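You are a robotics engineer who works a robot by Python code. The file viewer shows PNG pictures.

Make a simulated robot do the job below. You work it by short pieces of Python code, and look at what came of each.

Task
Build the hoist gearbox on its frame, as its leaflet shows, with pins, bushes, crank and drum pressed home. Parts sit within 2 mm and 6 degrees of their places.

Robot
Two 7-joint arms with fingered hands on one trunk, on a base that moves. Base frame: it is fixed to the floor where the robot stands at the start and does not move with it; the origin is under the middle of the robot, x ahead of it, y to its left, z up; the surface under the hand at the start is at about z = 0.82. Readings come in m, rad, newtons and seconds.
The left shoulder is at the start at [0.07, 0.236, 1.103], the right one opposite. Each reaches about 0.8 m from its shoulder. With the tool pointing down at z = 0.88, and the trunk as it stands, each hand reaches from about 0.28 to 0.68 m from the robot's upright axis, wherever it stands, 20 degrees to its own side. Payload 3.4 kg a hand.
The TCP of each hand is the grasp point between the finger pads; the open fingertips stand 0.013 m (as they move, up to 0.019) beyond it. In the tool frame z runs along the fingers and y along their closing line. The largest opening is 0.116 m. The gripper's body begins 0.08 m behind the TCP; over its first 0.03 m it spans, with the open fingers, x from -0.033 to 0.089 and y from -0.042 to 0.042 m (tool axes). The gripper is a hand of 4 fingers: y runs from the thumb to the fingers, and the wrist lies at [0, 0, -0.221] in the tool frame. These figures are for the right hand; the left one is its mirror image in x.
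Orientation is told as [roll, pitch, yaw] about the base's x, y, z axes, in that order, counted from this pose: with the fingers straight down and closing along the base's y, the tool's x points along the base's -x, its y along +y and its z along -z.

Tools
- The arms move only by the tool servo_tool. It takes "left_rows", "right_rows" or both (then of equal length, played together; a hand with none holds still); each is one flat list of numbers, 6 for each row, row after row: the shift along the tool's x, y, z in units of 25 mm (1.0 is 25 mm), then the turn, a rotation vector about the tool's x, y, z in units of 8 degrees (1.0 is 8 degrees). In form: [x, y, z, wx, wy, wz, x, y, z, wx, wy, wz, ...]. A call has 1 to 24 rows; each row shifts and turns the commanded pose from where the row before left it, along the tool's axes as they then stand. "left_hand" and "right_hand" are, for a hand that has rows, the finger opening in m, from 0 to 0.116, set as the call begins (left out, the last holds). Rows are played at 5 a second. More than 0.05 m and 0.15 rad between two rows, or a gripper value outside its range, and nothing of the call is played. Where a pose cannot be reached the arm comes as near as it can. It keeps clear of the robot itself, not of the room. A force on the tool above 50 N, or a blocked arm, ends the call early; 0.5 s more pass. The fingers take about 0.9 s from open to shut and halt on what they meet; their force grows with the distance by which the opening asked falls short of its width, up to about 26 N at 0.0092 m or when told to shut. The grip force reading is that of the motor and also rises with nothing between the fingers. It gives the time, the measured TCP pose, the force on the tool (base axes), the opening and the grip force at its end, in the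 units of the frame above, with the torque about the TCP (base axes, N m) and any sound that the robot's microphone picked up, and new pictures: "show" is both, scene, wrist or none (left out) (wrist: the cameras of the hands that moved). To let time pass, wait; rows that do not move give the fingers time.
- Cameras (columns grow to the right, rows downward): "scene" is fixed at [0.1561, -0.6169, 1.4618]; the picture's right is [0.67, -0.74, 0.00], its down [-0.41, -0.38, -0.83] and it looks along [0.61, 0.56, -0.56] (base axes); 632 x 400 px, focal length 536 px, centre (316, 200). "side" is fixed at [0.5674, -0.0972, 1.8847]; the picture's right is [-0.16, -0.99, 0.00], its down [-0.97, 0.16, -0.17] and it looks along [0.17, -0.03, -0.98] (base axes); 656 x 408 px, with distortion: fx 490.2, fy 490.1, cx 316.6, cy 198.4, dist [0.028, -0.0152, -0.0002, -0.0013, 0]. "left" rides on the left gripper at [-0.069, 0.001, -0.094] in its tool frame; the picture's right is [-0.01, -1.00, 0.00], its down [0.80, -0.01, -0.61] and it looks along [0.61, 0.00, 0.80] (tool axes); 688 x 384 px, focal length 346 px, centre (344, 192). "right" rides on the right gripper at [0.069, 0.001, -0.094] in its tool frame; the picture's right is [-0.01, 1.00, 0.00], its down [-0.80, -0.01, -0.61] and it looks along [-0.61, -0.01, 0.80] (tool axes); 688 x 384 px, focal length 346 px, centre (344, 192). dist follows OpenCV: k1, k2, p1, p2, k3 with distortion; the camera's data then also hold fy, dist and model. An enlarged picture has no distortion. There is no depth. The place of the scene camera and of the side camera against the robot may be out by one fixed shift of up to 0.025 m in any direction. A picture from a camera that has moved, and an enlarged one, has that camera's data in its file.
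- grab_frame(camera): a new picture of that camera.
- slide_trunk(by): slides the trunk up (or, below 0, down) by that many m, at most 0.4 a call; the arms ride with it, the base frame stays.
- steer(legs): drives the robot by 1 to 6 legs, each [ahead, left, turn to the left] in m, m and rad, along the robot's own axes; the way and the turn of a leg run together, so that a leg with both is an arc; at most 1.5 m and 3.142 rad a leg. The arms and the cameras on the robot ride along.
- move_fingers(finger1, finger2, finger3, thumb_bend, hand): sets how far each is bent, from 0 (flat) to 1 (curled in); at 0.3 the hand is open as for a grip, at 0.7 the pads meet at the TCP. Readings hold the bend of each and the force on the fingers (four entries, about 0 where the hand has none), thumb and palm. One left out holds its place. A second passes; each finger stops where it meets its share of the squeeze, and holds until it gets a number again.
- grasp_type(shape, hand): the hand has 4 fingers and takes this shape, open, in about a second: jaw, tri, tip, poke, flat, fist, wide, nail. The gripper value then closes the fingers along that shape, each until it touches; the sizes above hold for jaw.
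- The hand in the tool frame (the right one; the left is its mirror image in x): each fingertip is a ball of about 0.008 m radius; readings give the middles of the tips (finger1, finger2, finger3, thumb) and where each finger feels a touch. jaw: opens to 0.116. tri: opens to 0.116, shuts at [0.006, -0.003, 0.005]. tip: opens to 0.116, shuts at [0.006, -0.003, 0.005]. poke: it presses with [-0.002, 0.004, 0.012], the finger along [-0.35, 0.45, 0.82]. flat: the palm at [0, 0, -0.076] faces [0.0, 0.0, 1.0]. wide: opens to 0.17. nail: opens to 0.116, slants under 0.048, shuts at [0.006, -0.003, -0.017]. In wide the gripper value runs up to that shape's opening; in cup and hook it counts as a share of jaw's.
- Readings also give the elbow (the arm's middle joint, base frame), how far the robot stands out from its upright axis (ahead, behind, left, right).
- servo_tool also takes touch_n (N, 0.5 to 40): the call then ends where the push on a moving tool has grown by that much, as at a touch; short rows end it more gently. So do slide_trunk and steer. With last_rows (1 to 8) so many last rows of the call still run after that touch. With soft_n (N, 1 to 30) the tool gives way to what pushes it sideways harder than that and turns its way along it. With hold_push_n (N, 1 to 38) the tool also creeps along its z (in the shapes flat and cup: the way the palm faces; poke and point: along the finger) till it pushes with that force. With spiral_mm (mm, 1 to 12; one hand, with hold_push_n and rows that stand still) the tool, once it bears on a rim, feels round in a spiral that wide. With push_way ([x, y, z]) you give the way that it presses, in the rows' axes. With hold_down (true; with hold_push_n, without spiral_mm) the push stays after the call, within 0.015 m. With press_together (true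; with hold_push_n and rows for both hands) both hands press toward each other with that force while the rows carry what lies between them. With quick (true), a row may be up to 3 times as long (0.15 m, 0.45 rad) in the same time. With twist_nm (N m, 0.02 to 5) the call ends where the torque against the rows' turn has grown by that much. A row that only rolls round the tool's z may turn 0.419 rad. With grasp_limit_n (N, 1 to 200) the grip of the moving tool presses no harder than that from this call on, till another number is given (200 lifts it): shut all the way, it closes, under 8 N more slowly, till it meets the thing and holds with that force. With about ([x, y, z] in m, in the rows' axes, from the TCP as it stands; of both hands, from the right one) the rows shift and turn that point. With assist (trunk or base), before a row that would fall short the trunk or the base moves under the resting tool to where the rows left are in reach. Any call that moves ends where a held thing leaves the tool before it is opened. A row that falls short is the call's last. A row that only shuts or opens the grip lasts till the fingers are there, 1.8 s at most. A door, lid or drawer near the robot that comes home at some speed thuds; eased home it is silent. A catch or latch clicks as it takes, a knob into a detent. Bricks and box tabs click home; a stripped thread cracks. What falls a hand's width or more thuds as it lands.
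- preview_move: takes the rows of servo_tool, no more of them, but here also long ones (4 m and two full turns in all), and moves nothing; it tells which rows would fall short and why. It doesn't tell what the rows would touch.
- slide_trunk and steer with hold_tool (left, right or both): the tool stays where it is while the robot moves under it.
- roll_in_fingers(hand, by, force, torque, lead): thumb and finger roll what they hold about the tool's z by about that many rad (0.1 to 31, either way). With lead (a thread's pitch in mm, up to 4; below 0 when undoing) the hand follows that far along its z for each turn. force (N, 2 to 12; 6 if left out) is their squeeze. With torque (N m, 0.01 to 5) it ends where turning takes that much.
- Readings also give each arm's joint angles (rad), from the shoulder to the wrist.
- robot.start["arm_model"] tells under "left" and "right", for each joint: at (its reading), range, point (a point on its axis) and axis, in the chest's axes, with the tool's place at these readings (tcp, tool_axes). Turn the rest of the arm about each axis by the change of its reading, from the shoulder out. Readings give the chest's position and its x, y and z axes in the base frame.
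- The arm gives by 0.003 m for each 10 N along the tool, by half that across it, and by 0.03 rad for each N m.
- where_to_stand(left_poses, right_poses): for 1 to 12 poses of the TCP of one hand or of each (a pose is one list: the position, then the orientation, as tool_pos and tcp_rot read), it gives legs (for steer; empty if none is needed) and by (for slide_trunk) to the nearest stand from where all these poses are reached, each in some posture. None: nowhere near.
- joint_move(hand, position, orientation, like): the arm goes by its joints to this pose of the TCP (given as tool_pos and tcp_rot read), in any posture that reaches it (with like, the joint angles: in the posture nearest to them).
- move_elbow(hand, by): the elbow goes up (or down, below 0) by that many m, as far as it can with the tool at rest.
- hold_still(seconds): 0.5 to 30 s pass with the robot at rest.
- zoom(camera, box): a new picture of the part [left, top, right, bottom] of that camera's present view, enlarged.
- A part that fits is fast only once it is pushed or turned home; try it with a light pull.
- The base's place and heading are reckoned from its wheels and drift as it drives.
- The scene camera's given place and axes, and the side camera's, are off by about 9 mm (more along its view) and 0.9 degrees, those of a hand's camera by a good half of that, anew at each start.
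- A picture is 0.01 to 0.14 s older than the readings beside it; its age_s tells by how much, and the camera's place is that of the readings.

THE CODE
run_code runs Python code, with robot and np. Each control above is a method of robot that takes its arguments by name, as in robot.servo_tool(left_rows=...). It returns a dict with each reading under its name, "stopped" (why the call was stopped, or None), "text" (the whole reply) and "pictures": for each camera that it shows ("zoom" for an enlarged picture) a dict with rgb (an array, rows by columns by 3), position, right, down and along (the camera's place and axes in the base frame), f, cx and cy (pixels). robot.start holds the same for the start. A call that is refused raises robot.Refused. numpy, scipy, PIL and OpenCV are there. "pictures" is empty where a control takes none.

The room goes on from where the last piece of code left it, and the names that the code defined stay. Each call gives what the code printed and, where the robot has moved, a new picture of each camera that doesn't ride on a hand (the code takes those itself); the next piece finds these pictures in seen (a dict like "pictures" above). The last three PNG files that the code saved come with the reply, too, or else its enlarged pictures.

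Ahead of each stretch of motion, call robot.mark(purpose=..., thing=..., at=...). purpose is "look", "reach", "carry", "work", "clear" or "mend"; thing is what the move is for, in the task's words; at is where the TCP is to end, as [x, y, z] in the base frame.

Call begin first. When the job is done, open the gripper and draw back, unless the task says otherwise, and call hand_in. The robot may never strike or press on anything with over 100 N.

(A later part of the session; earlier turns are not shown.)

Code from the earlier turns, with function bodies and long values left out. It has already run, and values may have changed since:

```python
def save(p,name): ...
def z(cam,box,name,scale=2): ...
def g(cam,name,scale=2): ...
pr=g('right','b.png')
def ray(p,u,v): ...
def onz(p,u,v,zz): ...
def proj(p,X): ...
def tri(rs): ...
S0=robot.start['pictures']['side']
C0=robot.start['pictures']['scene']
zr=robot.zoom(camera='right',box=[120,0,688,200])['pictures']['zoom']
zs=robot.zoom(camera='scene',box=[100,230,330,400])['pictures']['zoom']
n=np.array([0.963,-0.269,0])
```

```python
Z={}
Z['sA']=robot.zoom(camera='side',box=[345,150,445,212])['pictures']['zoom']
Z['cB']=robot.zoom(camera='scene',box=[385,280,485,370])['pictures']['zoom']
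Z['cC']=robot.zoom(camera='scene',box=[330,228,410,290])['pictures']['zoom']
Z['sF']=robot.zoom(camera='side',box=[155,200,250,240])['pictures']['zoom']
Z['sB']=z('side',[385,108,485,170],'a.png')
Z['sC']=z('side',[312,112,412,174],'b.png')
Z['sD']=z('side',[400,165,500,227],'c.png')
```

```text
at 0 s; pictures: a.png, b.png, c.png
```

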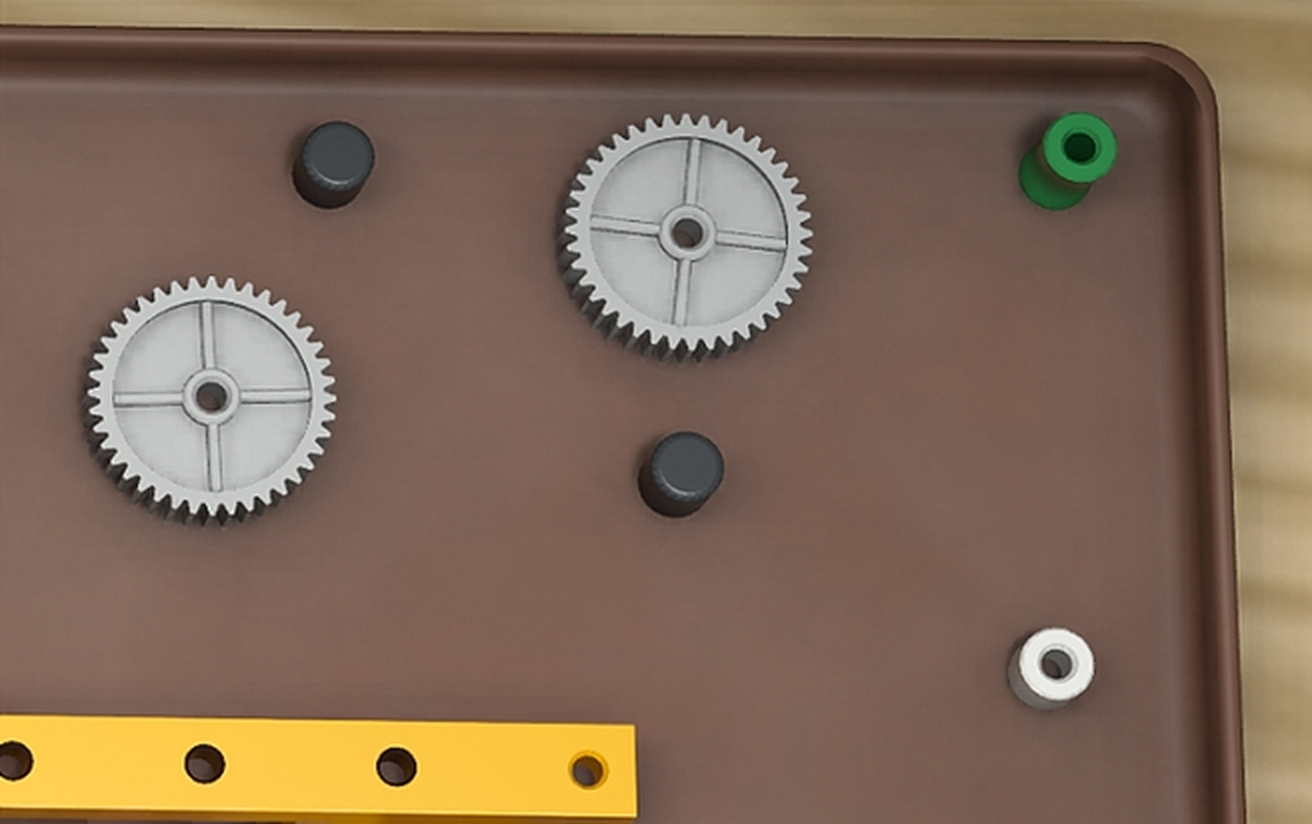

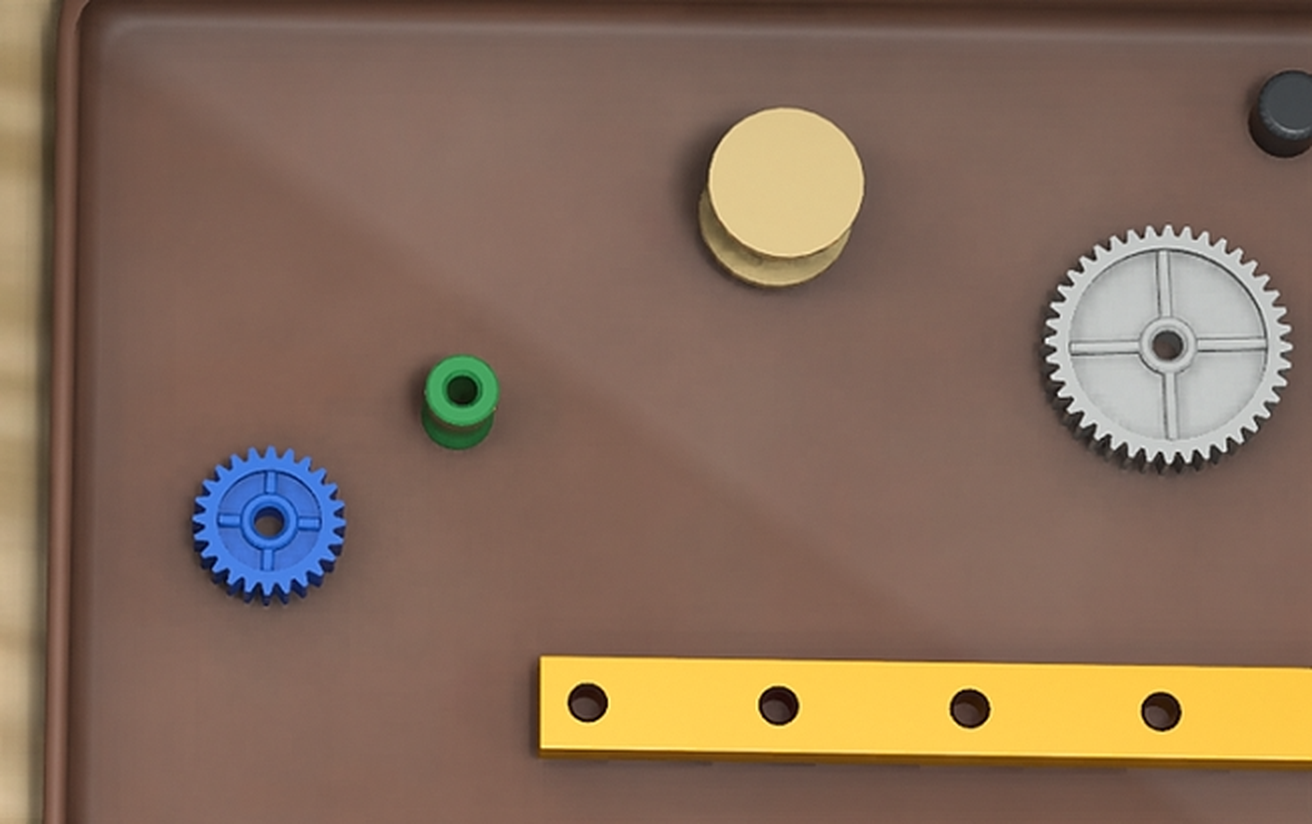

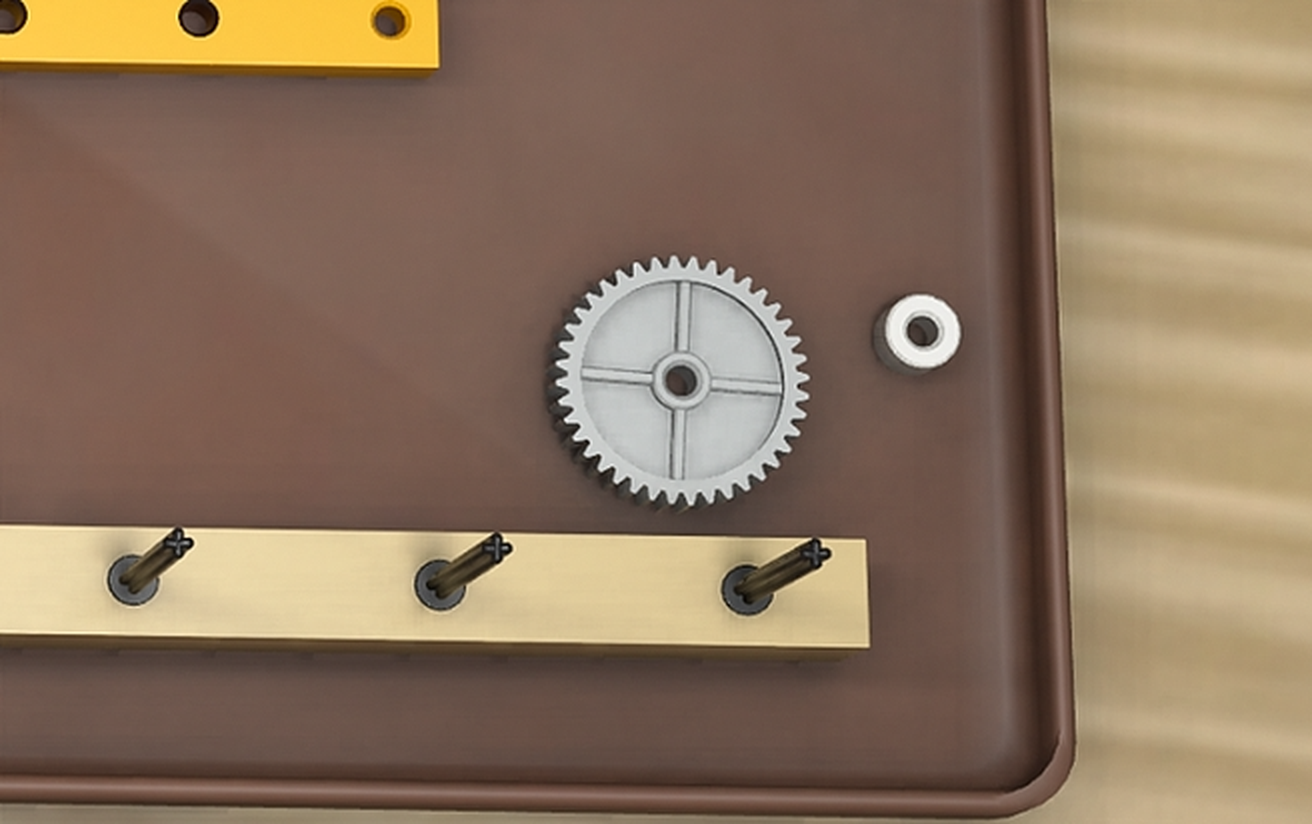

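```python
Z['sE']=z('side',[305,165,405,227],'a.png')
Z['cD']=z('scene',[400,228,510,298],'b.png')
Z['cE']=z('scene',[470,275,580,350],'c.png')
```

```text
at 0 s; pictures: a.png, b.png, c.png
```

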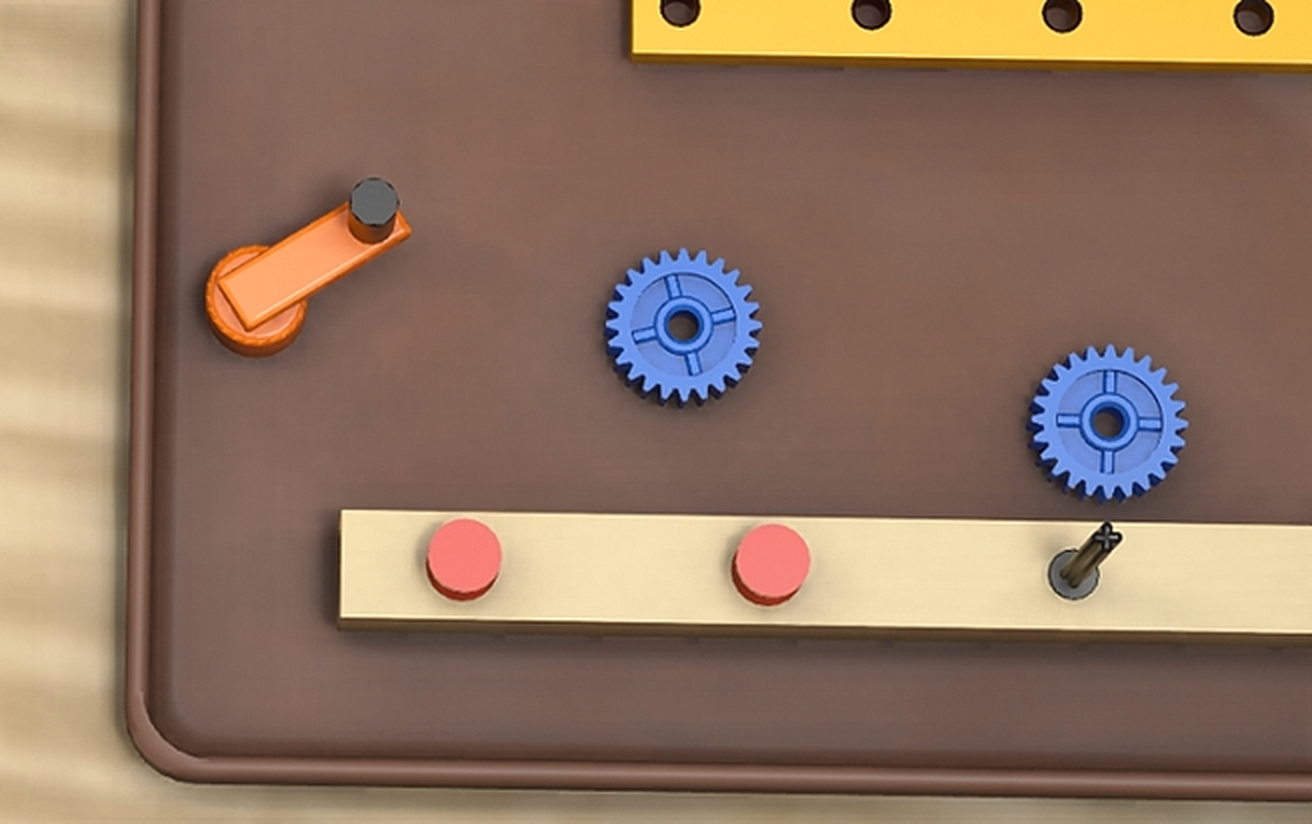

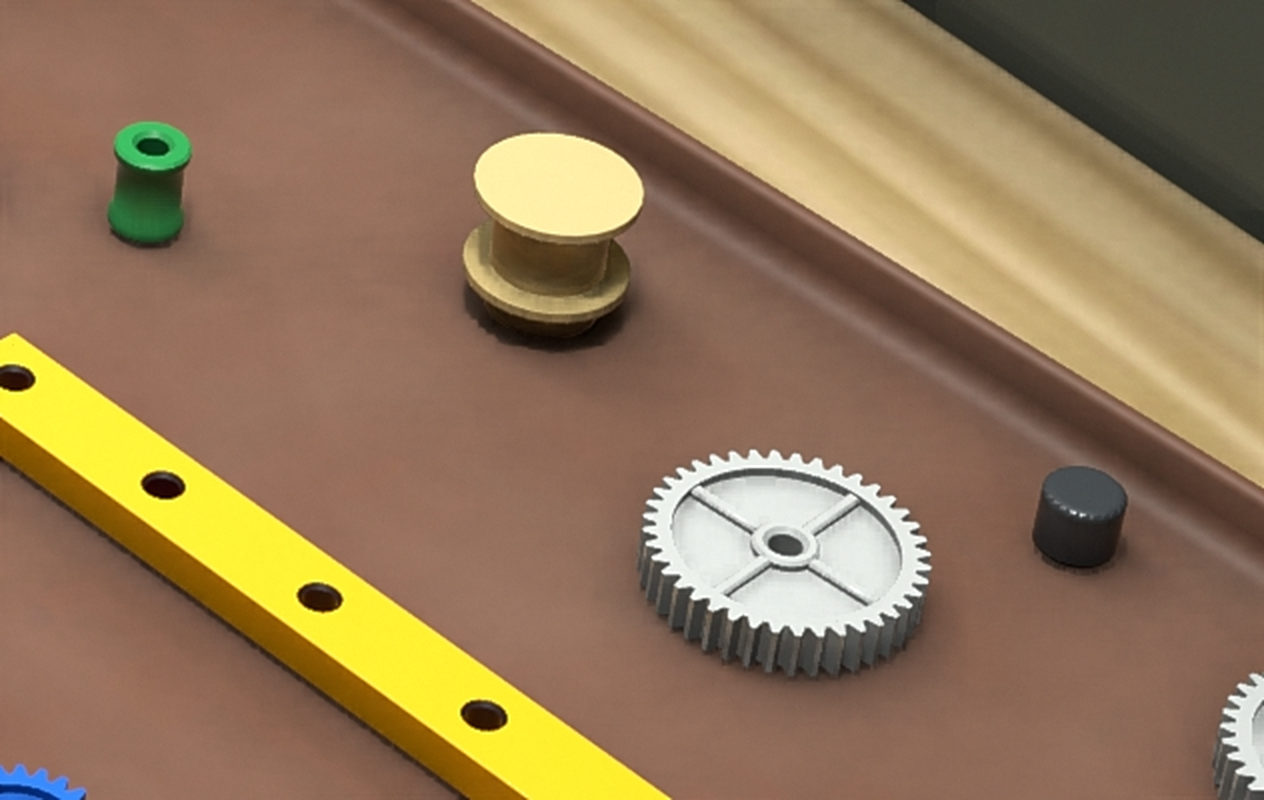

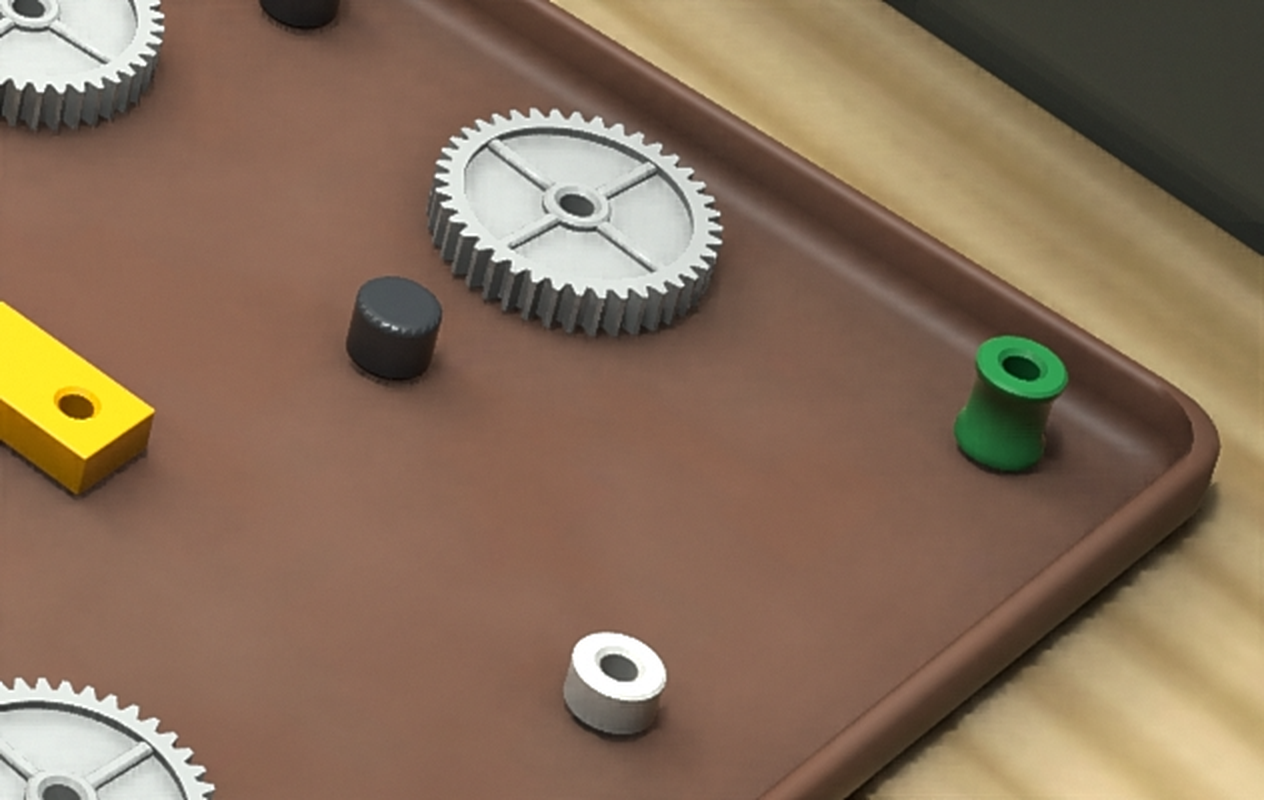

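```python
Z['rA']=z('right',[230,225,360,345],'a.png')
Z['rB']=z('right',[340,235,480,350],'b.png')
Z['rC']=z('right',[590,225,688,305],'c.png')
```

```text
at 0 s; pictures: a.png, b.png, c.png
```

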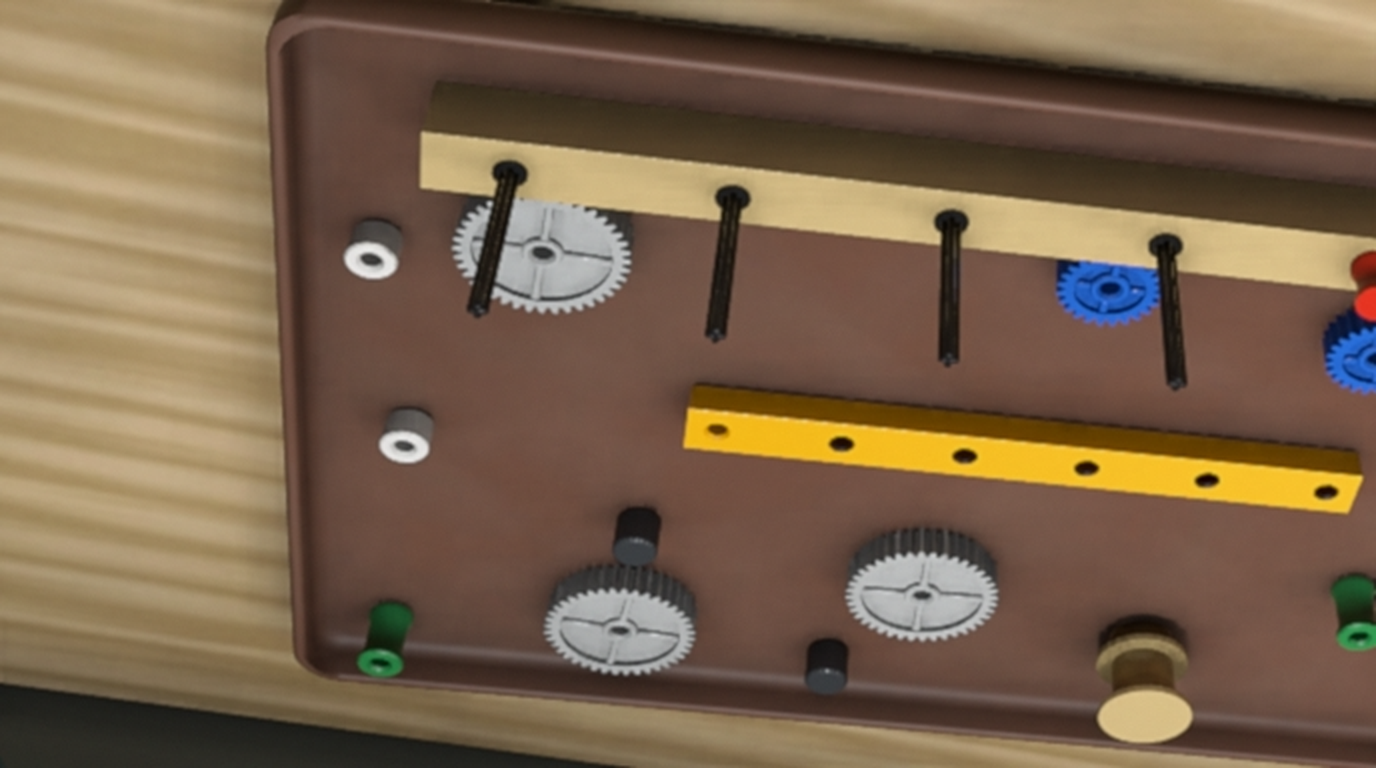

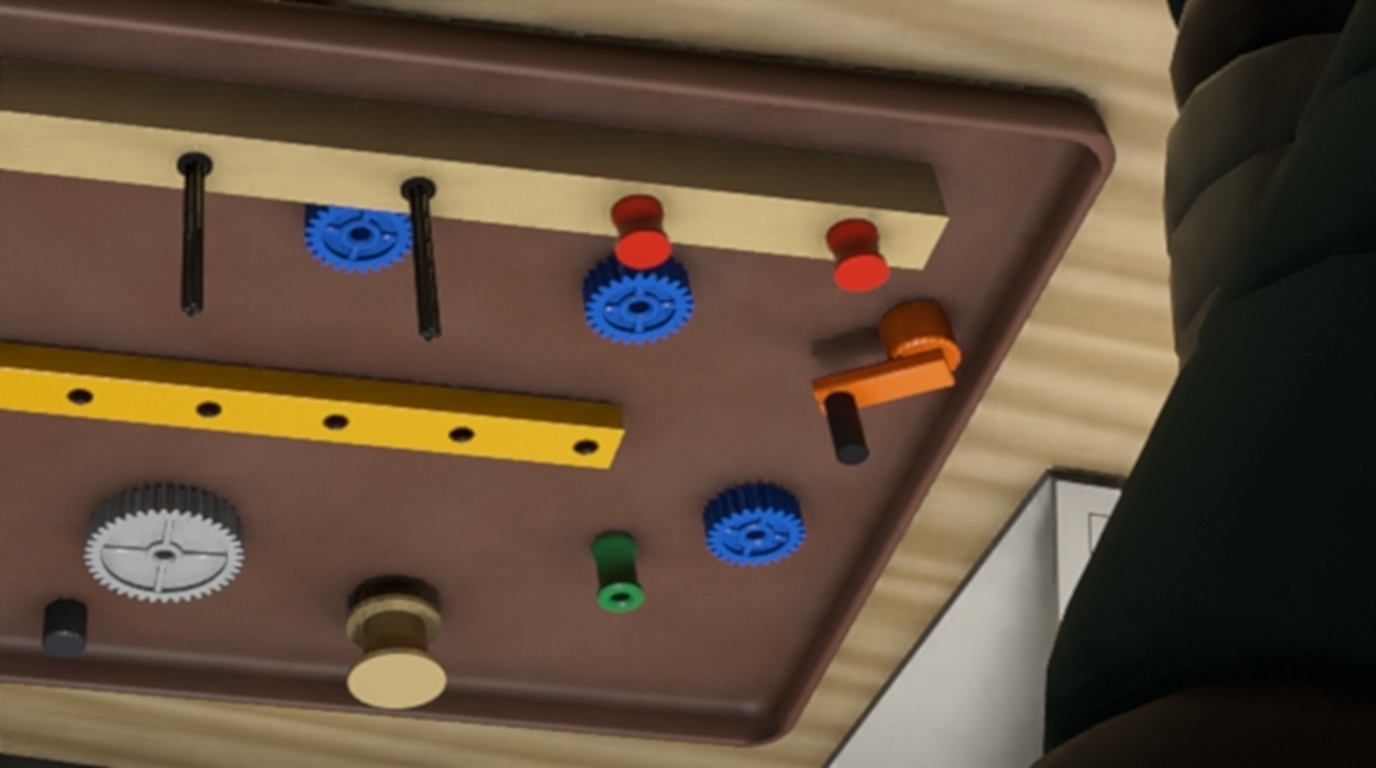

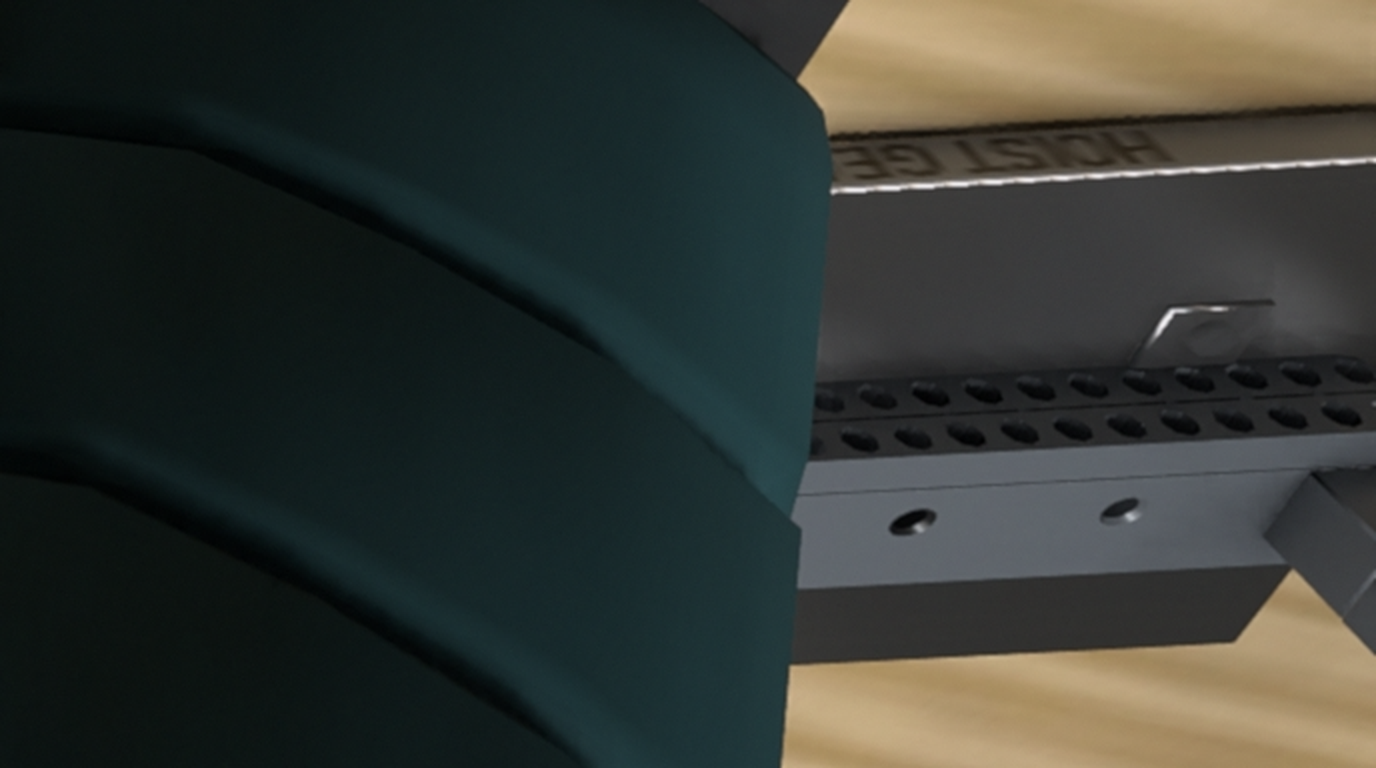

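```python
from scipy.spatial.transform import Rotation as Rot
from scipy.optimize import least_squares
picks={
'sA':dict(b1=(155,204),b2=(347,206),b3=(538,210),b4=(729,213),b5=(921,215),b6=(1113,219),blue1=(158,521),blue2=(585,620),pin2=(249,757),ax1=(584,735),co1=(549,773),ax2=(901,740),co2=(855,777),ax3=(1219,744),co3=(1162,782)),
'sB':dict(bushB=(338,155),bushA=(688,467),big1=(212,396),big2=(688,232),green2=(1080,147),white1=(1057,663)),
'sC':dict(drum=(786,181),green1=(462,389),blue3=(269,521)),
'sD':dict(big3=(682,380),white2=(923,331),ax4=(816,553),co4=(747,589)),
'sE':dict(knob=(375,202),pin1=(464,555),rackNL=(340,618),rackFL=(342,510)),
'sF':dict(P1=(86,526),H1=(344,497),H2=(548,450),H3=(753,403),H4=(958,356),P2=(1137,286)),
'cB':dict(ax1=(210,23),co1=(197,188),ax2=(415,183),co2=(398,351),ax3=(639,356),co3=(615,526),ax4=(882,546),co4=(852,718),blue2=(333,183),big3=(956,621),white2=(1194,749),b4=(694,93),b5=(828,189),b6=(969,292)),
'cC':dict(knob=(572,214),pin1=(325,467),pin2=(575,668),blue1=(742,593),blue3=(921,156),green1=(1187,164),b1=(1030,426),b2=(1199,547),rackNL=(178,484),rackFL=(281,431)),
'cD':dict(drum=(559,184),big1=(785,543),bushB=(1084,490),b3=(319,596)),
'cE':dict(big2=(576,204),bushA=(398,303),green2=(1021,366),white1=(618,665)),
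'rA':dict(white2=(371,260),white1=(404,446),green2=(380,662),big3=(542,253),big2=(620,630),big1=(922,595),drum=(1145,716),bushA=(635,550),bushB=(826,680),b6=(717,430),b5=(841,444),b4=(964,456),b3=(1086,468),b2=(1207,480),b1=(1326,492),blue2=(1109,289),co4=(509,174),co3=(732,198),co2=(951,221),co1=(1165,245),ax4=(478,311),ax3=(715,335),ax2=(948,359),ax1=(1176,383)),
'rB':dict(pin2=(643,249),pin1=(862,272),blue1=(638,308),blue3=(755,535),green1=(621,597),knob=(851,454),rackNL=(949,216),rackFL=(923,269)),
'rC':dict(H2=(912,521),H1=(1120,511)),
}
R0=np.diag([-1.,1,-1])
def Rtool(rpy): return Rot.from_euler('xyz',rpy).as_matrix()@R0
def rpy_of(R): return Rot.from_matrix(R@R0.T).as_euler('xyz')
def camR(p):
    M=np.array([p['right'],p['down'],p['along']]).T
    U,_,Vt=np.linalg.svd(M); return U@Vt
st=robot.start
Rt=Rtool(st['right_tcp_rot']); pt=np.array(st['right_tool_pos'])
Rc_t0=Rt.T@camR(pr); pc_t0=Rt.T@(pr['position']-pt)
print(Rc_t0.round(4),pc_t0.round(4))
# views: id -> dict(cam, R, p (nominal), stance)
views={'side':dict(cam='side',R=camR(S0),p=np.array(S0['position']),st=0),'scene':dict(cam='scene',R=camR(C0),p=np.array(C0['position']),st=0),'r0':dict(cam='right',R=camR(pr),p=np.array(pr['position']),st=0)}
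obs=[]
for k,d in picks.items():
    p=Z[k]; vid={'s':'side','c':'scene','r':'r0'}[k[0]]
    for nme,(u,v) in d.items():
        obs.append((vid,nme,((u+.5)/2-p['cx'])/p['f'],((v+.5)/2-p['cy'])/p['f'],0.5/p['f']))
names=sorted({o[1] for o in obs})
def nominal_ray(o):
    V=views[o[0]]; d=V['R']@np.array([o[2],o[3],1]); return V['p'],d/np.linalg.norm(d)
P={}
for nme in names:
    rs=[nominal_ray(o) for o in obs if o[1]==nme]
    P[nme]=tri(rs)[0] if len(rs)>1 else rs[0][0]+rs[0][1]*(0.83-rs[0][0][2])/rs[0][1][2]
def ba0(pitch=None):
    x0=np.concatenate([np.zeros(21)]+[P[n] for n in names]); idx={n:21+3*i for i,n in enumerate(names)}
    def cams(x):
        out={}
        for vid,o in (('side',3),('scene',9),('r0',15)):
            V=views[vid]; out[vid]=(V['R']@Rot.from_rotvec(x[o+3:o+6]).as_matrix(), V['p']+V['R']@x[o:o+3]+(x[:3] if vid!='r0' else 0))
        return out
    def res(x):
        C=cams(x); r=[]; G=lambda n:x[idx[n]:idx[n]+3]
        for vid,n,a,b,s in obs:
            R,p=C[vid]; q=R.T@(G(n)-p); r+=[(q[0]/q[2]-a)/s,(q[1]/q[2]-b)/s]
        r+=list(x[:3]/0.012)
        for o,k in ((3,1),(9,1),(15,.55)):
            r+=list(x[o:o+3]/(np.array([.004,.004,.007])*k))+list(x[o+3:o+6]/(0.009*k))
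        for grp in (['b1','b2','b3','b4','b5','b6'],['blue1','blue2','blue3','big1','big2','big3'],['white1','white2'],['green1','green2'],['bushA','bushB'],['pin1','pin2'],['ax1','ax2','ax3','ax4'],['co1','co2','co3','co4'],['H1','H2','H3','H4'],['P1','P2']):
            zs_=np.array([G(n)[2] for n in grp]); r+=list((zs_-zs_.mean())/0.0002)
        d=(G('H4')-G('H1'))/3
        r+=list((G('P1')-G('H1')+d)[:2]/0.0002)+list((G('P2')-G('H4')-d)[:2]/0.0002)
        r.append((np.linalg.norm(d)-np.linalg.norm(G('b6')-G('b1'))/5)/0.00005)
        if pitch: r.append((np.linalg.norm(G('b6')-G('b1'))/5-pitch)/0.00001)
        return np.array(r)
    s=least_squares(res,x0,x_scale=1e-3)
    return s,{n:s.x[idx[n]:idx[n]+3] for n in names},cams(s.x)
for pitch in (None,0.032):
    s,PP,CC=ba0(pitch)
    print(pitch,'cost',s.cost,'rms',np.sqrt(np.mean(s.fun[:2*len(obs)]**2)),'pitch',np.linalg.norm(PP['b6']-PP['b1'])/5)
    print(s.x[:21].reshape(-1,3).round(4))
for n in names: print(n,(PP[n]*1000).round(1))
```

```text
[[-0.0093 -0.7942 -0.6076]
 [ 1.     -0.0067 -0.0066]
 [ 0.0012 -0.6076  0.7942]] [ 0.0689  0.0015 -0.0945]
None cost 28.833974677164303 rms 0.42723720414338706 pitch 0.032037885316865286
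[[-0.005  -0.0038 -0.0115]
 [-0.0014  0.0043 -0.0075]
 [-0.0047 -0.002   0.0012]
 [ 0.0045  0.0018  0.0079]
 [ 0.0141 -0.0142  0.0086]
 [ 0.0001  0.0004 -0.0006]
 [ 0.0078 -0.0035  0.0055]]
0.032 cost 28.842956608511823 rms 0.42721329492600496 pitch 0.032000047424003634
[[-0.0051 -0.0038 -0.0118]
 [-0.0012  0.0045 -0.0071]
 [-0.0048 -0.002   0.0012]
 [ 0.0044  0.0016  0.0083]
 [ 0.0142 -0.0143  0.0086]
 [ 0.0001  0.0004 -0.0007]
 [ 0.0078 -0.0035  0.0055]]
H1 [719.5 169.5 844.6]
H2 [721.5 137.8 844.7]
H3 [723.7 105.9 844.7]
H4 [725.8  73.9 844.7]
P1 [717.4 201.4 869.6]
P2 [727.9  42.  869.6]
ax1 [ 686.7 -270.6  877. ]
ax2 [ 677.9 -319.7  876.9]
ax3 [ 669.1 -368.9  876.9]
ax4 [ 660.1 -418.   877. ]
b1 [ 792.9 -224.9  829.1]
b2 [ 787.3 -256.4  829.1]
b3 [ 781.5 -287.8  829.2]
b4 [ 775.9 -319.3  829.1]
b5 [ 770.3 -350.8  829.2]
b6 [ 764.4 -382.3  829. ]
big1 [ 838.4 -332.7  828.6]
big2 [ 853.6 -417.8  828.5]
big3 [ 697.  -417.7  828.5]
blue1 [ 739.7 -216.   828.5]
blue2 [ 712.1 -282.9  828.6]
blue3 [ 832.7 -177.6  828.6]
bushA [ 812.6 -408.6  831.3]
bushB [ 875.8 -361.3  831.3]
co1 [ 686.6 -270.6  837.7]
co2 [ 677.9 -319.9  837.6]
co3 [ 669.  -369.1  837.8]
co4 [ 660.3 -418.3  837.7]
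drum [ 872.2 -271.4  844.9]
green1 [ 847.7 -212.6  836.5]
green2 [ 855.3 -483.6  836.6]
knob [ 763.5 -167.3  853.1]
pin1 [ 704.7 -172.2  847.6]
pin2 [ 695.8 -221.5  847.7]
rackFL [ 716.9 -154.4  836.5]
rackNL [ 699.4 -151.1  836.2]
white1 [ 769.9 -463.4  828.7]
white2 [ 698.7 -458.8  828.6]
at 0 s; pictures: none, as the robot has not moved
```

```python
def withcam(p,R,pos):
    q=dict(p); q['position']=pos; q['right']=R[:,0]; q['down']=R[:,1]; q['along']=R[:,2]; return q
S1=withcam(S0,*CC['side']); C1=withcam(C0,*CC['scene']); zr1=withcam(zr,*CC['r0']); zs1=withcam(zs,*CC['scene'])
a=onz(S1,61,297.5,0.817); b=onz(S1,524,351,0.817); c=onz(S1,533,97,0.817)
print(a,b,c, onz(zr1,45/2,20/2,0.817))
t=(a-b)/np.linalg.norm(a-b); n=np.array([t[1],-t[0],0]); print('n',n,np.degrees(np.arctan2(n[1],n[0])),a@n,c@n,'t',a@t,b@t)
print('low shelf',tri([ray(zr1,1089/2,158/2),ray(zs1,487/2,737/2)]))
print('mid shelf',tri([ray(zr1,1267/2,262/2),ray(zs1,400/2,366/2)]))
for zz in (0.1,0.15,0.2,0.25,0.3,0.35,0.4):
    X=onz(zr1,1089/2,158/2,zz); Y=onz(zs1,487/2,737/2,zz); print(zz,'low',round(X@n,3),round(X@t,3),round(Y@n,3),round(Y@t,3))
for zz in (0.45,0.5,0.55,0.6,0.65):
    X=onz(zr1,1267/2,262/2,zz); Y=onz(zs1,400/2,366/2,zz); print(zz,'mid',round(X@n,3),round(X@t,3),round(Y@n,3),round(Y@t,3))
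zl=robot.zoom(camera='left',box=[280,60,470,230])['pictures']['zoom']
for zz in (0.02,0.2,0.25,0.3):
    print(zz,[onz(zl,u/2,v/2,zz).round(3)[:2].tolist() for u,v in [(660,102),(660,188),(380,330),(980,320),(520,187),(830,196),(430,215),(930,228),(400,590),(920,600)]])
print('leaflet',[ (round(X@n,3),round(X@t,3),round(X[2],3)) for X in (tri([ray(S1,302,42),ray(C1,426.5,85)])[0],tri([ray(S1,299,162),ray(C1,355,228)])[0],tri([ray(S1,63,21),ray(C1,304,32)])[0])])
for k in names: print(k,round(PP[k]@n,3),round(PP[k]@t,3),end=' | ')
```

```text
[0.61407165 0.44004069 0.817     ] [ 0.34956546 -0.49908073  0.817     ] [ 0.88694154 -0.64763303  0.817     ] [ 0.34937103 -0.49740231  0.817     ]
n [ 0.96254982 -0.27110487  0.        ] -15.730023597333322 0.4717773845992999 1.0293018878608704 t 0.5900388982846952 -0.3856211664178345
low shelf (array([0.62904962, 0.37772943, 0.11310283]), [np.float64(0.0012541199732078328), np.float64(0.001254119973207773)])
mid shelf (array([0.62414096, 0.36796289, 0.44574864]), [np.float64(0.001344727774548542), np.float64(0.0013447277745486455)])
0.1 low 0.503 0.543 0.506 0.545
0.15 low 0.497 0.508 0.499 0.504
0.2 low 0.491 0.474 0.492 0.463
0.25 low 0.484 0.439 0.485 0.422
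0.3 low 0.478 0.404 0.479 0.381
0.35 low 0.472 0.369 0.472 0.34
0.4 low 0.466 0.334 0.465 0.3
0.45 mid 0.499 0.519 0.502 0.519
0.5 mid 0.49 0.469 0.492 0.465
0.55 mid 0.481 0.419 0.483 0.411
0.6 mid 0.472 0.37 0.474 0.357
0.65 mid 0.463 0.32 0.465 0.303
0.02 [[0.19, 0.02], [0.119, 0.016], [-0.014, 0.254], [0.001, -0.269], [0.118, 0.132], [0.113, -0.125], [0.093, 0.207], [0.086, -0.212], [-0.299, 0.25], [-0.306, -0.264]]
0.2 [[0.255, 0.034], [0.194, 0.03], [0.081, 0.233], [0.094, -0.213], [0.194, 0.129], [0.189, -0.09], [0.172, 0.193], [0.166, -0.164], [-0.163, 0.23], [-0.169, -0.209]]
0.25 [[0.273, 0.037], [0.215, 0.034], [0.107, 0.228], [0.119, -0.197], [0.215, 0.128], [0.21, -0.08], [0.194, 0.189], [0.188, -0.151], [-0.125, 0.224], [-0.13, -0.193]]
0.3 [[0.291, 0.041], [0.236, 0.038], [0.133, 0.222], [0.145, -0.182], [0.236, 0.127], [0.232, -0.07], [0.216, 0.185], [0.211, -0.138], [-0.087, 0.219], [-0.092, -0.178]]
leaflet [(np.float64(0.967), np.float64(0.129), np.float64(1.084)), (np.float64(0.817), np.float64(0.127), np.float64(0.826)), (np.float64(0.958), np.float64(0.548), np.float64(1.081))]
H1 0.647 0.358 | H2 0.657 0.328 | H3 0.668 0.298 | H4 0.679 0.268 | P1 0.636 0.388 | P2 0.689 0.238 | ax1 0.734 -0.074 | ax2 0.739 -0.124 | ax3 0.744 -0.174 | ax4 0.749 -0.223 | b1 0.824 -0.002 | b2 0.827 -0.033 | b3 0.83 -0.065 | b4 0.833 -0.097 | b5 0.837 -0.129 | b6 0.839 -0.161 | big1 0.897 -0.093 | big2 0.935 -0.171 | big3 0.784 -0.213 | blue1 0.771 -0.007 | blue2 0.762 -0.079 | blue3 0.85 0.055 | bushA 0.893 -0.173 | bushB 0.941 -0.11 | co1 0.734 -0.074 | co2 0.739 -0.124 | co3 0.744 -0.174 | co4 0.749 -0.224 | drum 0.913 -0.025 | green1 0.874 0.025 | green2 0.954 -0.234 | knob 0.78 0.046 | pin1 0.725 0.025 | pin2 0.73 -0.025 | rackFL 0.732 0.046 | rackNL 0.714 0.044 |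 white1 0.867 -0.237 | white2 0.797 -0.252 |
at 0 s; pictures: 046_zoom.png
```

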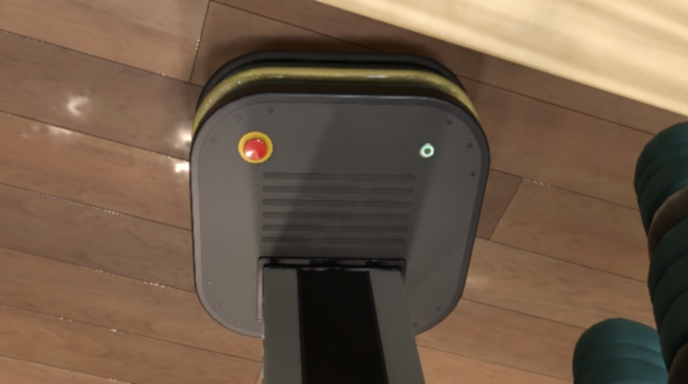

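```python
def Rz(a): return Rot.from_euler('z',a).as_matrix()
def Ryaw(deg): return Rz(np.radians(deg))@R0
def rows_from(p0,Rr0,poses):
    rows=[];p=np.array(p0,float);R=Rr0.copy()
    for q,Q in poses:
        rows+=list(R.T@(np.array(q)-p)/0.025)+list(Rot.from_matrix(R.T@Q).as_rotvec()/np.radians(8))
        p=np.array(q,float);R=Q
    return [float(v) for v in rows]
def stand(phi,ts,n0):
    ph=np.radians(phi); t0=ts-0.07*np.sin(ph)+0.236*np.cos(ph)
    return n0*n+t0*t, np.degrees(np.arctan2(n[1],n[0]))+phi
def emu(phi,ts,n0,seq):
    c,h=stand(phi,ts,n0); Rb=Rz(np.radians(h))
    poses=[(Rb.T@(np.array(q)-c),Rb.T@Ryaw(y)) for q,y in seq]
    r=robot.preview_move(right_rows=rows_from(pt,Rt,poses))
    print(phi,ts,c.round(3),round(h,1),r['text'])
    return r
def up(k,zz): return np.array([PP[k][0],PP[k][1],zz])
seq=[(up('ax1',0.95),30),(up('ax1',0.865),30),(up('ax1',0.93),30),(up('H1',0.93),93),(up('H1',0.87),93),(up('P1',0.93),93),(up('green2',0.92),0),(up('green2',0.828),0),(up('white2',0.9),-10),(up('white2',0.828),-10),(up('H4',0.93),93),(up('H4',0.85),93),(up('bushB',0.92),60),(up('bushB',0.828),60)]
for phi,ts,n0 in ((60,-0.07,0.20),(70,-0.06,0.215),(80,-0.05,0.235)):
    r=emu(phi,ts,n0,seq)
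print(r.keys())
```

```text
60 -0.07 [ 0.189 -0.066  0.   ] 44.3 every row is in reach
right fingertips at the last pose, as now bent (base frame): [[0.25, -0.632, 0.824], [0.286, -0.621, 0.824], [0.322, -0.748, 0.825], [0.285, -0.759, 0.824]]
70 -0.06 [ 0.195 -0.102  0.   ] 54.3 right hand would fall short: row 9, 11 (row 9: joint 2 at its end (1 is at the shoulder); short by 0.05 m and 0.035 rad; another posture of the arm reaches the last pose; with assist the robot looks for a place from which the rows are in reach)
right fingertips at the last pose, as now bent (base frame): [[0.161, -0.64, 0.824], [0.199, -0.636, 0.824], [0.212, -0.768, 0.824], [0.175, -0.772, 0.824]]
80 -0.05 [ 0.205 -0.139  0.   ] 64.3 right hand would fall short: row 1, 2, 3, 4, 9, 10, 11, 12, 13 (row 1: joint 2, 6 at its end (1 is at the shoulder); short by 0.052 m and 0.087 rad; another posture of the arm reaches the last pose; with assist the robot looks for a place from which the rows are in reach)
right fingertips at the last pose, as now bent (base frame): [[0.077, -0.633, 0.824], [0.115, -0.636, 0.824], [0.105, -0.768, 0.824], [0.067, -0.765, 0.824]]
dict_keys(['stopped', 'text', 'right hand would fall short', 'right fingertips at the last pose, as now bent (base frame)', 'pictures'])
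at 0 s; pictures: scene, side
```

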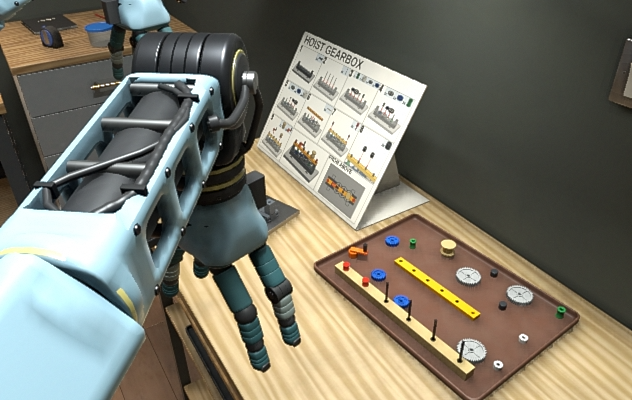

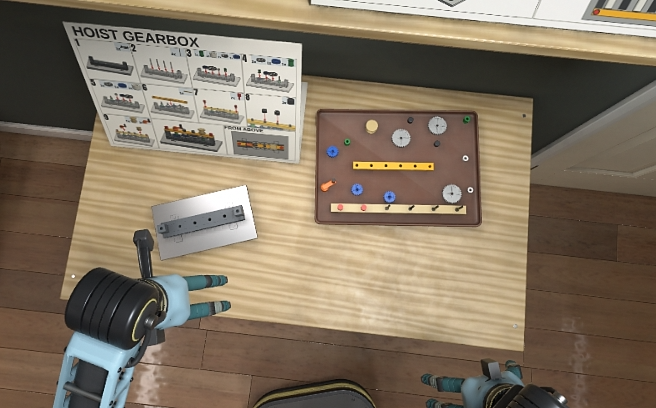

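```python
AM=robot.start['arm_model']['right']
A_at=np.array(AM['at']);A_pt=np.array(AM['point']);A_ax=np.array(AM['axis']);A_ax/=np.linalg.norm(A_ax,axis=1)[:,None];A_rg=np.array(AM['range'])
def fk(q):
    R=np.eye(3);p=np.zeros(3);el=None
    for i in range(7):
        Ri=Rot.from_rotvec(A_ax[i]*(q[i]-A_at[i])).as_matrix()
        p=p+R@(A_pt[i]-Ri@A_pt[i]);R=R@Ri
        if i==2: el=R@A_pt[3]+p
    return R@np.array(AM['tcp'])+p,R@np.array(AM['tool_axes']).T,el
def ik(pos,R,q0,wm=0.002):
    mid=A_rg.mean(1);half=(A_rg[:,1]-A_rg[:,0])/2
    def f(q):
        p,Q,el=fk(q)
        return np.concatenate([(p-pos),0.3*Rot.from_matrix(R.T@Q).as_rotvec(),wm*((q-mid)/half)**4])
    s=least_squares(f,np.clip(q0,A_rg[:,0]+1e-3,A_rg[:,1]-1e-3),bounds=(A_rg[:,0],A_rg[:,1]))
    return s.x,np.linalg.norm(s.fun[:6])
def study(phi,ts,n0,dz,q0):
    c,h=stand(phi,ts,n0); Rb=Rz(np.radians(h)); q=np.array(q0)
    print('phi',phi,'dz',dz)
    for k,zz,y in [('ax1',0.93,40),('ax1',0.865,40),('pin1',0.84,40),('H4',0.93,93),('H4',0.85,93),('P1',0.93,93),('P1',0.88,93),('pin1',0.93,40),('white2',0.92,-10),('white2',0.828,-10),('green2',0.828,30),('bushB',0.828,60)]:
        q,e=ik(Rb.T@(up(k,zz)-c)-np.array([0.0025,0,1.1039+dz]),Rb.T@Ryaw(y),q)
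        print(' ',k,zz,q.round(2),'err %.4f'%e,'margin %.2f'%np.min(np.minimum(q-A_rg[:,0],A_rg[:,1]-q)),'elbow z %.2f'%(fk(q)[2][2]+1.104+dz))
study(60,-0.07,0.2,0,A_at)
study(60,-0.07,0.2,0.1,A_at)
study(60,-0.07,0.2,0.1,[1.2,1.2,-0.5,1.2,1.5,-1.5,-1])
```

```text
phi 60 dz 0
  ax1 0.93 [ 1.28  2.32 -1.26  2.26  1.78 -1.52 -1.54] err 0.0000 margin 0.24 elbow z 1.16
  ax1 0.865 [ 1.19  2.3  -1.44  2.27  1.66 -1.29 -1.52] err 0.0000 margin 0.24 elbow z 1.17
  pin1 0.84 [ 0.78  1.98 -1.1   2.24  1.64 -1.18 -1.18] err 0.0000 margin 0.28 elbow z 1.17
  H4 0.93 [ 1.85  1.01 -1.78  1.74  1.72 -1.58 -1.71] err 0.0000 margin 0.43 elbow z 1.15
  H4 0.85 [ 1.57  1.02 -1.68  1.74  1.56 -1.47 -1.7 ] err 0.0000 margin 0.54 elbow z 1.10
  P1 0.93 [ 1.78  0.54 -1.77  1.25  1.77 -1.55 -1.72] err 0.0000 margin 0.46 elbow z 1.15
  P1 0.88 [ 1.66  0.55 -1.72  1.27  1.67 -1.49 -1.71] err 0.0000 margin 0.51 elbow z 1.12
  pin1 0.93 [ 0.84  2.07 -0.87  2.23  1.86 -1.41 -1.24] err 0.0000 margin 0.28 elbow z 1.19
  white2 0.92 [ 1.36  2.49 -1.45  1.8   1.73 -1.53 -1.31] err 0.0000 margin 0.07 elbow z 1.15
  white2 0.828 [ 0.89  2.4  -1.66  1.79  2.   -0.95 -1.39] err 0.0000 margin 0.17 elbow z 1.22
  green2 0.828 [ 1.19  1.81 -1.61  0.9   1.9  -1.32 -2.27] err 0.0000 margin 0.69 elbow z 1.12
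  bushB 0.828 [ 0.98  1.76 -1.33  1.21  1.79 -1.3  -2.41] err 0.0000 margin 0.59 elbow z 1.12
phi 60 dz 0.1
  ax1 0.93 [-0.92  0.7   1.09  2.25  1.17 -1.85 -1.62] err 0.0000 margin 0.15 elbow z 1.08
  ax1 0.865 [-0.84  0.6   0.89  2.18  0.98 -1.75 -1.7 ] err 0.0000 margin 0.26 elbow z 1.05
  pin1 0.84 [-0.7   0.94  0.51  2.12  1.02 -1.58 -1.32] err 0.0000 margin 0.40 elbow z 1.07
  H4 0.93 [ 1.5   1.01 -1.65  1.73  1.52 -1.44 -1.7 ] err 0.0000 margin 0.56 elbow z 1.19
  H4 0.85 [ 1.24  0.96 -1.55  1.64  1.36 -1.34 -1.72] err 0.0000 margin 0.67 elbow z 1.15
  P1 0.93 [ 1.52  0.54 -1.67  1.25  1.58 -1.44 -1.71] err 0.0000 margin 0.57 elbow z 1.19
  P1 0.88 [ 1.39  0.52 -1.62  1.19  1.48 -1.39 -1.73] err 0.0000 margin 0.62 elbow z 1.16
  pin1 0.93 [ 0.76  1.97 -1.11  2.23  1.62 -1.16 -1.17] err 0.0000 margin 0.28 elbow z 1.27
  white2 0.92 [ 0.88  2.38 -1.68  1.79  2.01 -0.92 -1.4 ] err 0.0000 margin 0.19 elbow z 1.32
  white2 0.828 [ 0.85  2.14 -1.89  1.67  2.05 -0.66 -1.41] err 0.0000 margin 0.42 elbow z 1.28
  green2 0.828 [ 0.3   1.58 -1.24  0.68  2.38 -1.05 -2.45] err 0.0000 margin 0.48 elbow z 1.18
  bushB 0.828 [ 0.6   1.6  -1.24  1.06  1.95 -1.04 -2.49] err 0.0000 margin 0.51 elbow z 1.19
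phi 60 dz 0.1
  ax1 0.93 [ 1.06  2.26 -1.48  2.25  1.63 -1.13 -1.5 ] err 0.0000 margin 0.26 elbow z 1.28
  ax1 0.865 [ 0.7   2.12 -1.46  2.18  1.58 -0.8  -1.42] err 0.0000 margin 0.33 elbow z 1.30
  pin1 0.84 [ 0.4   1.82 -1.05  2.11  1.44 -0.92 -1.08] err 0.0000 margin 0.40 elbow z 1.25
  H4 0.93 [ 1.5   1.01 -1.65  1.73  1.52 -1.44 -1.7 ] err 0.0000 margin 0.56 elbow z 1.19
  H4 0.85 [ 1.24  0.96 -1.55  1.64  1.36 -1.34 -1.72] err 0.0000 margin 0.67 elbow z 1.15
  P1 0.93 [ 1.52  0.54 -1.67  1.25  1.58 -1.44 -1.71] err 0.0000 margin 0.57 elbow z 1.19
  P1 0.88 [ 1.39  0.52 -1.62  1.19  1.48 -1.39 -1.73] err 0.0000 margin 0.62 elbow z 1.16
  pin1 0.93 [ 0.76  1.97 -1.11  2.23  1.62 -1.16 -1.17] err 0.0000 margin 0.28 elbow z 1.27
  white2 0.92 [ 0.88  2.38 -1.68  1.79  2.01 -0.92 -1.4 ] err 0.0000 margin 0.19 elbow z 1.32
  white2 0.828 [ 0.85  2.14 -1.89  1.67  2.05 -0.66 -1.41] err 0.0000 margin 0.42 elbow z 1.28
  green2 0.828 [ 0.3   1.58 -1.24  0.68  2.38 -1.05 -2.45] err 0.0000 margin 0.48 elbow z 1.18
  bushB 0.828 [ 0.6   1.6  -1.24  1.06  1.95 -1.04 -2.49] err 0.0000 margin 0.51 elbow z 1.19
at 0 s; pictures: none, as the robot has not moved
```

```python
c,h=stand(57,-0.085,0.205); th=np.radians(h)-0.002
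V=np.array([[np.sin(th),-(1-np.cos(th))],[1-np.cos(th),np.sin(th)]])/th
leg=np.linalg.solve(V,c[:2]-np.array([0.0021,-0.0004])); print(c,h,leg)
robot.mark(purpose='reach',thing='axle',at=[float(v) for v in (c+Rz(np.radians(h))@pt)])
r=robot.steer(legs=[[float(leg[0]),float(leg[1]),float(th)]])
print(r['text'])
```

```text
[ 0.19320947 -0.07018043  0.        ] 41.26997640266668 [ 0.15775948 -0.13539071]
clock: 2.7
left_tool_pos: [0.5437, 0.3796, 1.1518]
left_tcp_rot: [0.002, 0.003, 0.706]
left_force: [0.4, 1.0, -0.4]
left_moment: [0.0, 0.0, -0.02]
left_width: 0.1162
left_grasp_force: 0.1
left_shape: jaw
left_bend: [0.3, 0.3, 0.3, 0.3]
left_finger forces: [0.0, 0.0, 0.0, 0.0, 0.0, 0.0]
left_fingertips: [[-0.0197, 0.0655, 0.0053], [0.0182, 0.066, 0.0051], [0.0189, -0.0663, 0.0052], [-0.0184, -0.0662, 0.0047]]
left_joint angles: [2.091, 0.047, -1.618, 0.504, -1.286, 2.012, -1.061]
left_elbow: [0.2824, 0.2993, 1.2372]
right_tool_pos: [0.6638, -0.0638, 1.0869]
right_tcp_rot: [0.0, 0.001, 0.703]
right_force: [0.1, 0.4, 0.6]
right_moment: [-0.03, 0.02, 0.02]
right_width: 0.1159
right_grasp_force: 0.1
right_shape: jaw
right_bend: [0.3, 0.3, 0.3, 0.3]
right_finger forces: [0.0, 0.0, 0.0, 0.0, 0.0, 0.1]
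right_fingertips: [[0.0199, 0.0663, 0.0057], [-0.0184, 0.0657, 0.0048], [-0.0194, -0.0659, 0.0052], [0.0187, -0.0658, 0.0063]]
right_joint angles: [-0.084, 2.119, 0.532, 1.984, 2.248, -1.691, -0.939]
right_elbow: [0.5676, -0.352, 1.2555]
trunk travel left (down, up): [-0.61, 0.33]
robot x, y, heading: [0.1886, -0.0688, 0.708]
stands out: [0.658, 0.263, 0.293, 0.54]
chest position: [0.1915, -0.069, 1.1027]
chest axes: [[0.7607, 0.6491, -0.0031], [-0.6491, 0.7607, 0.0012], [0.0031, 0.0011, 1.0]]
at 3 s; pictures: scene, side
```

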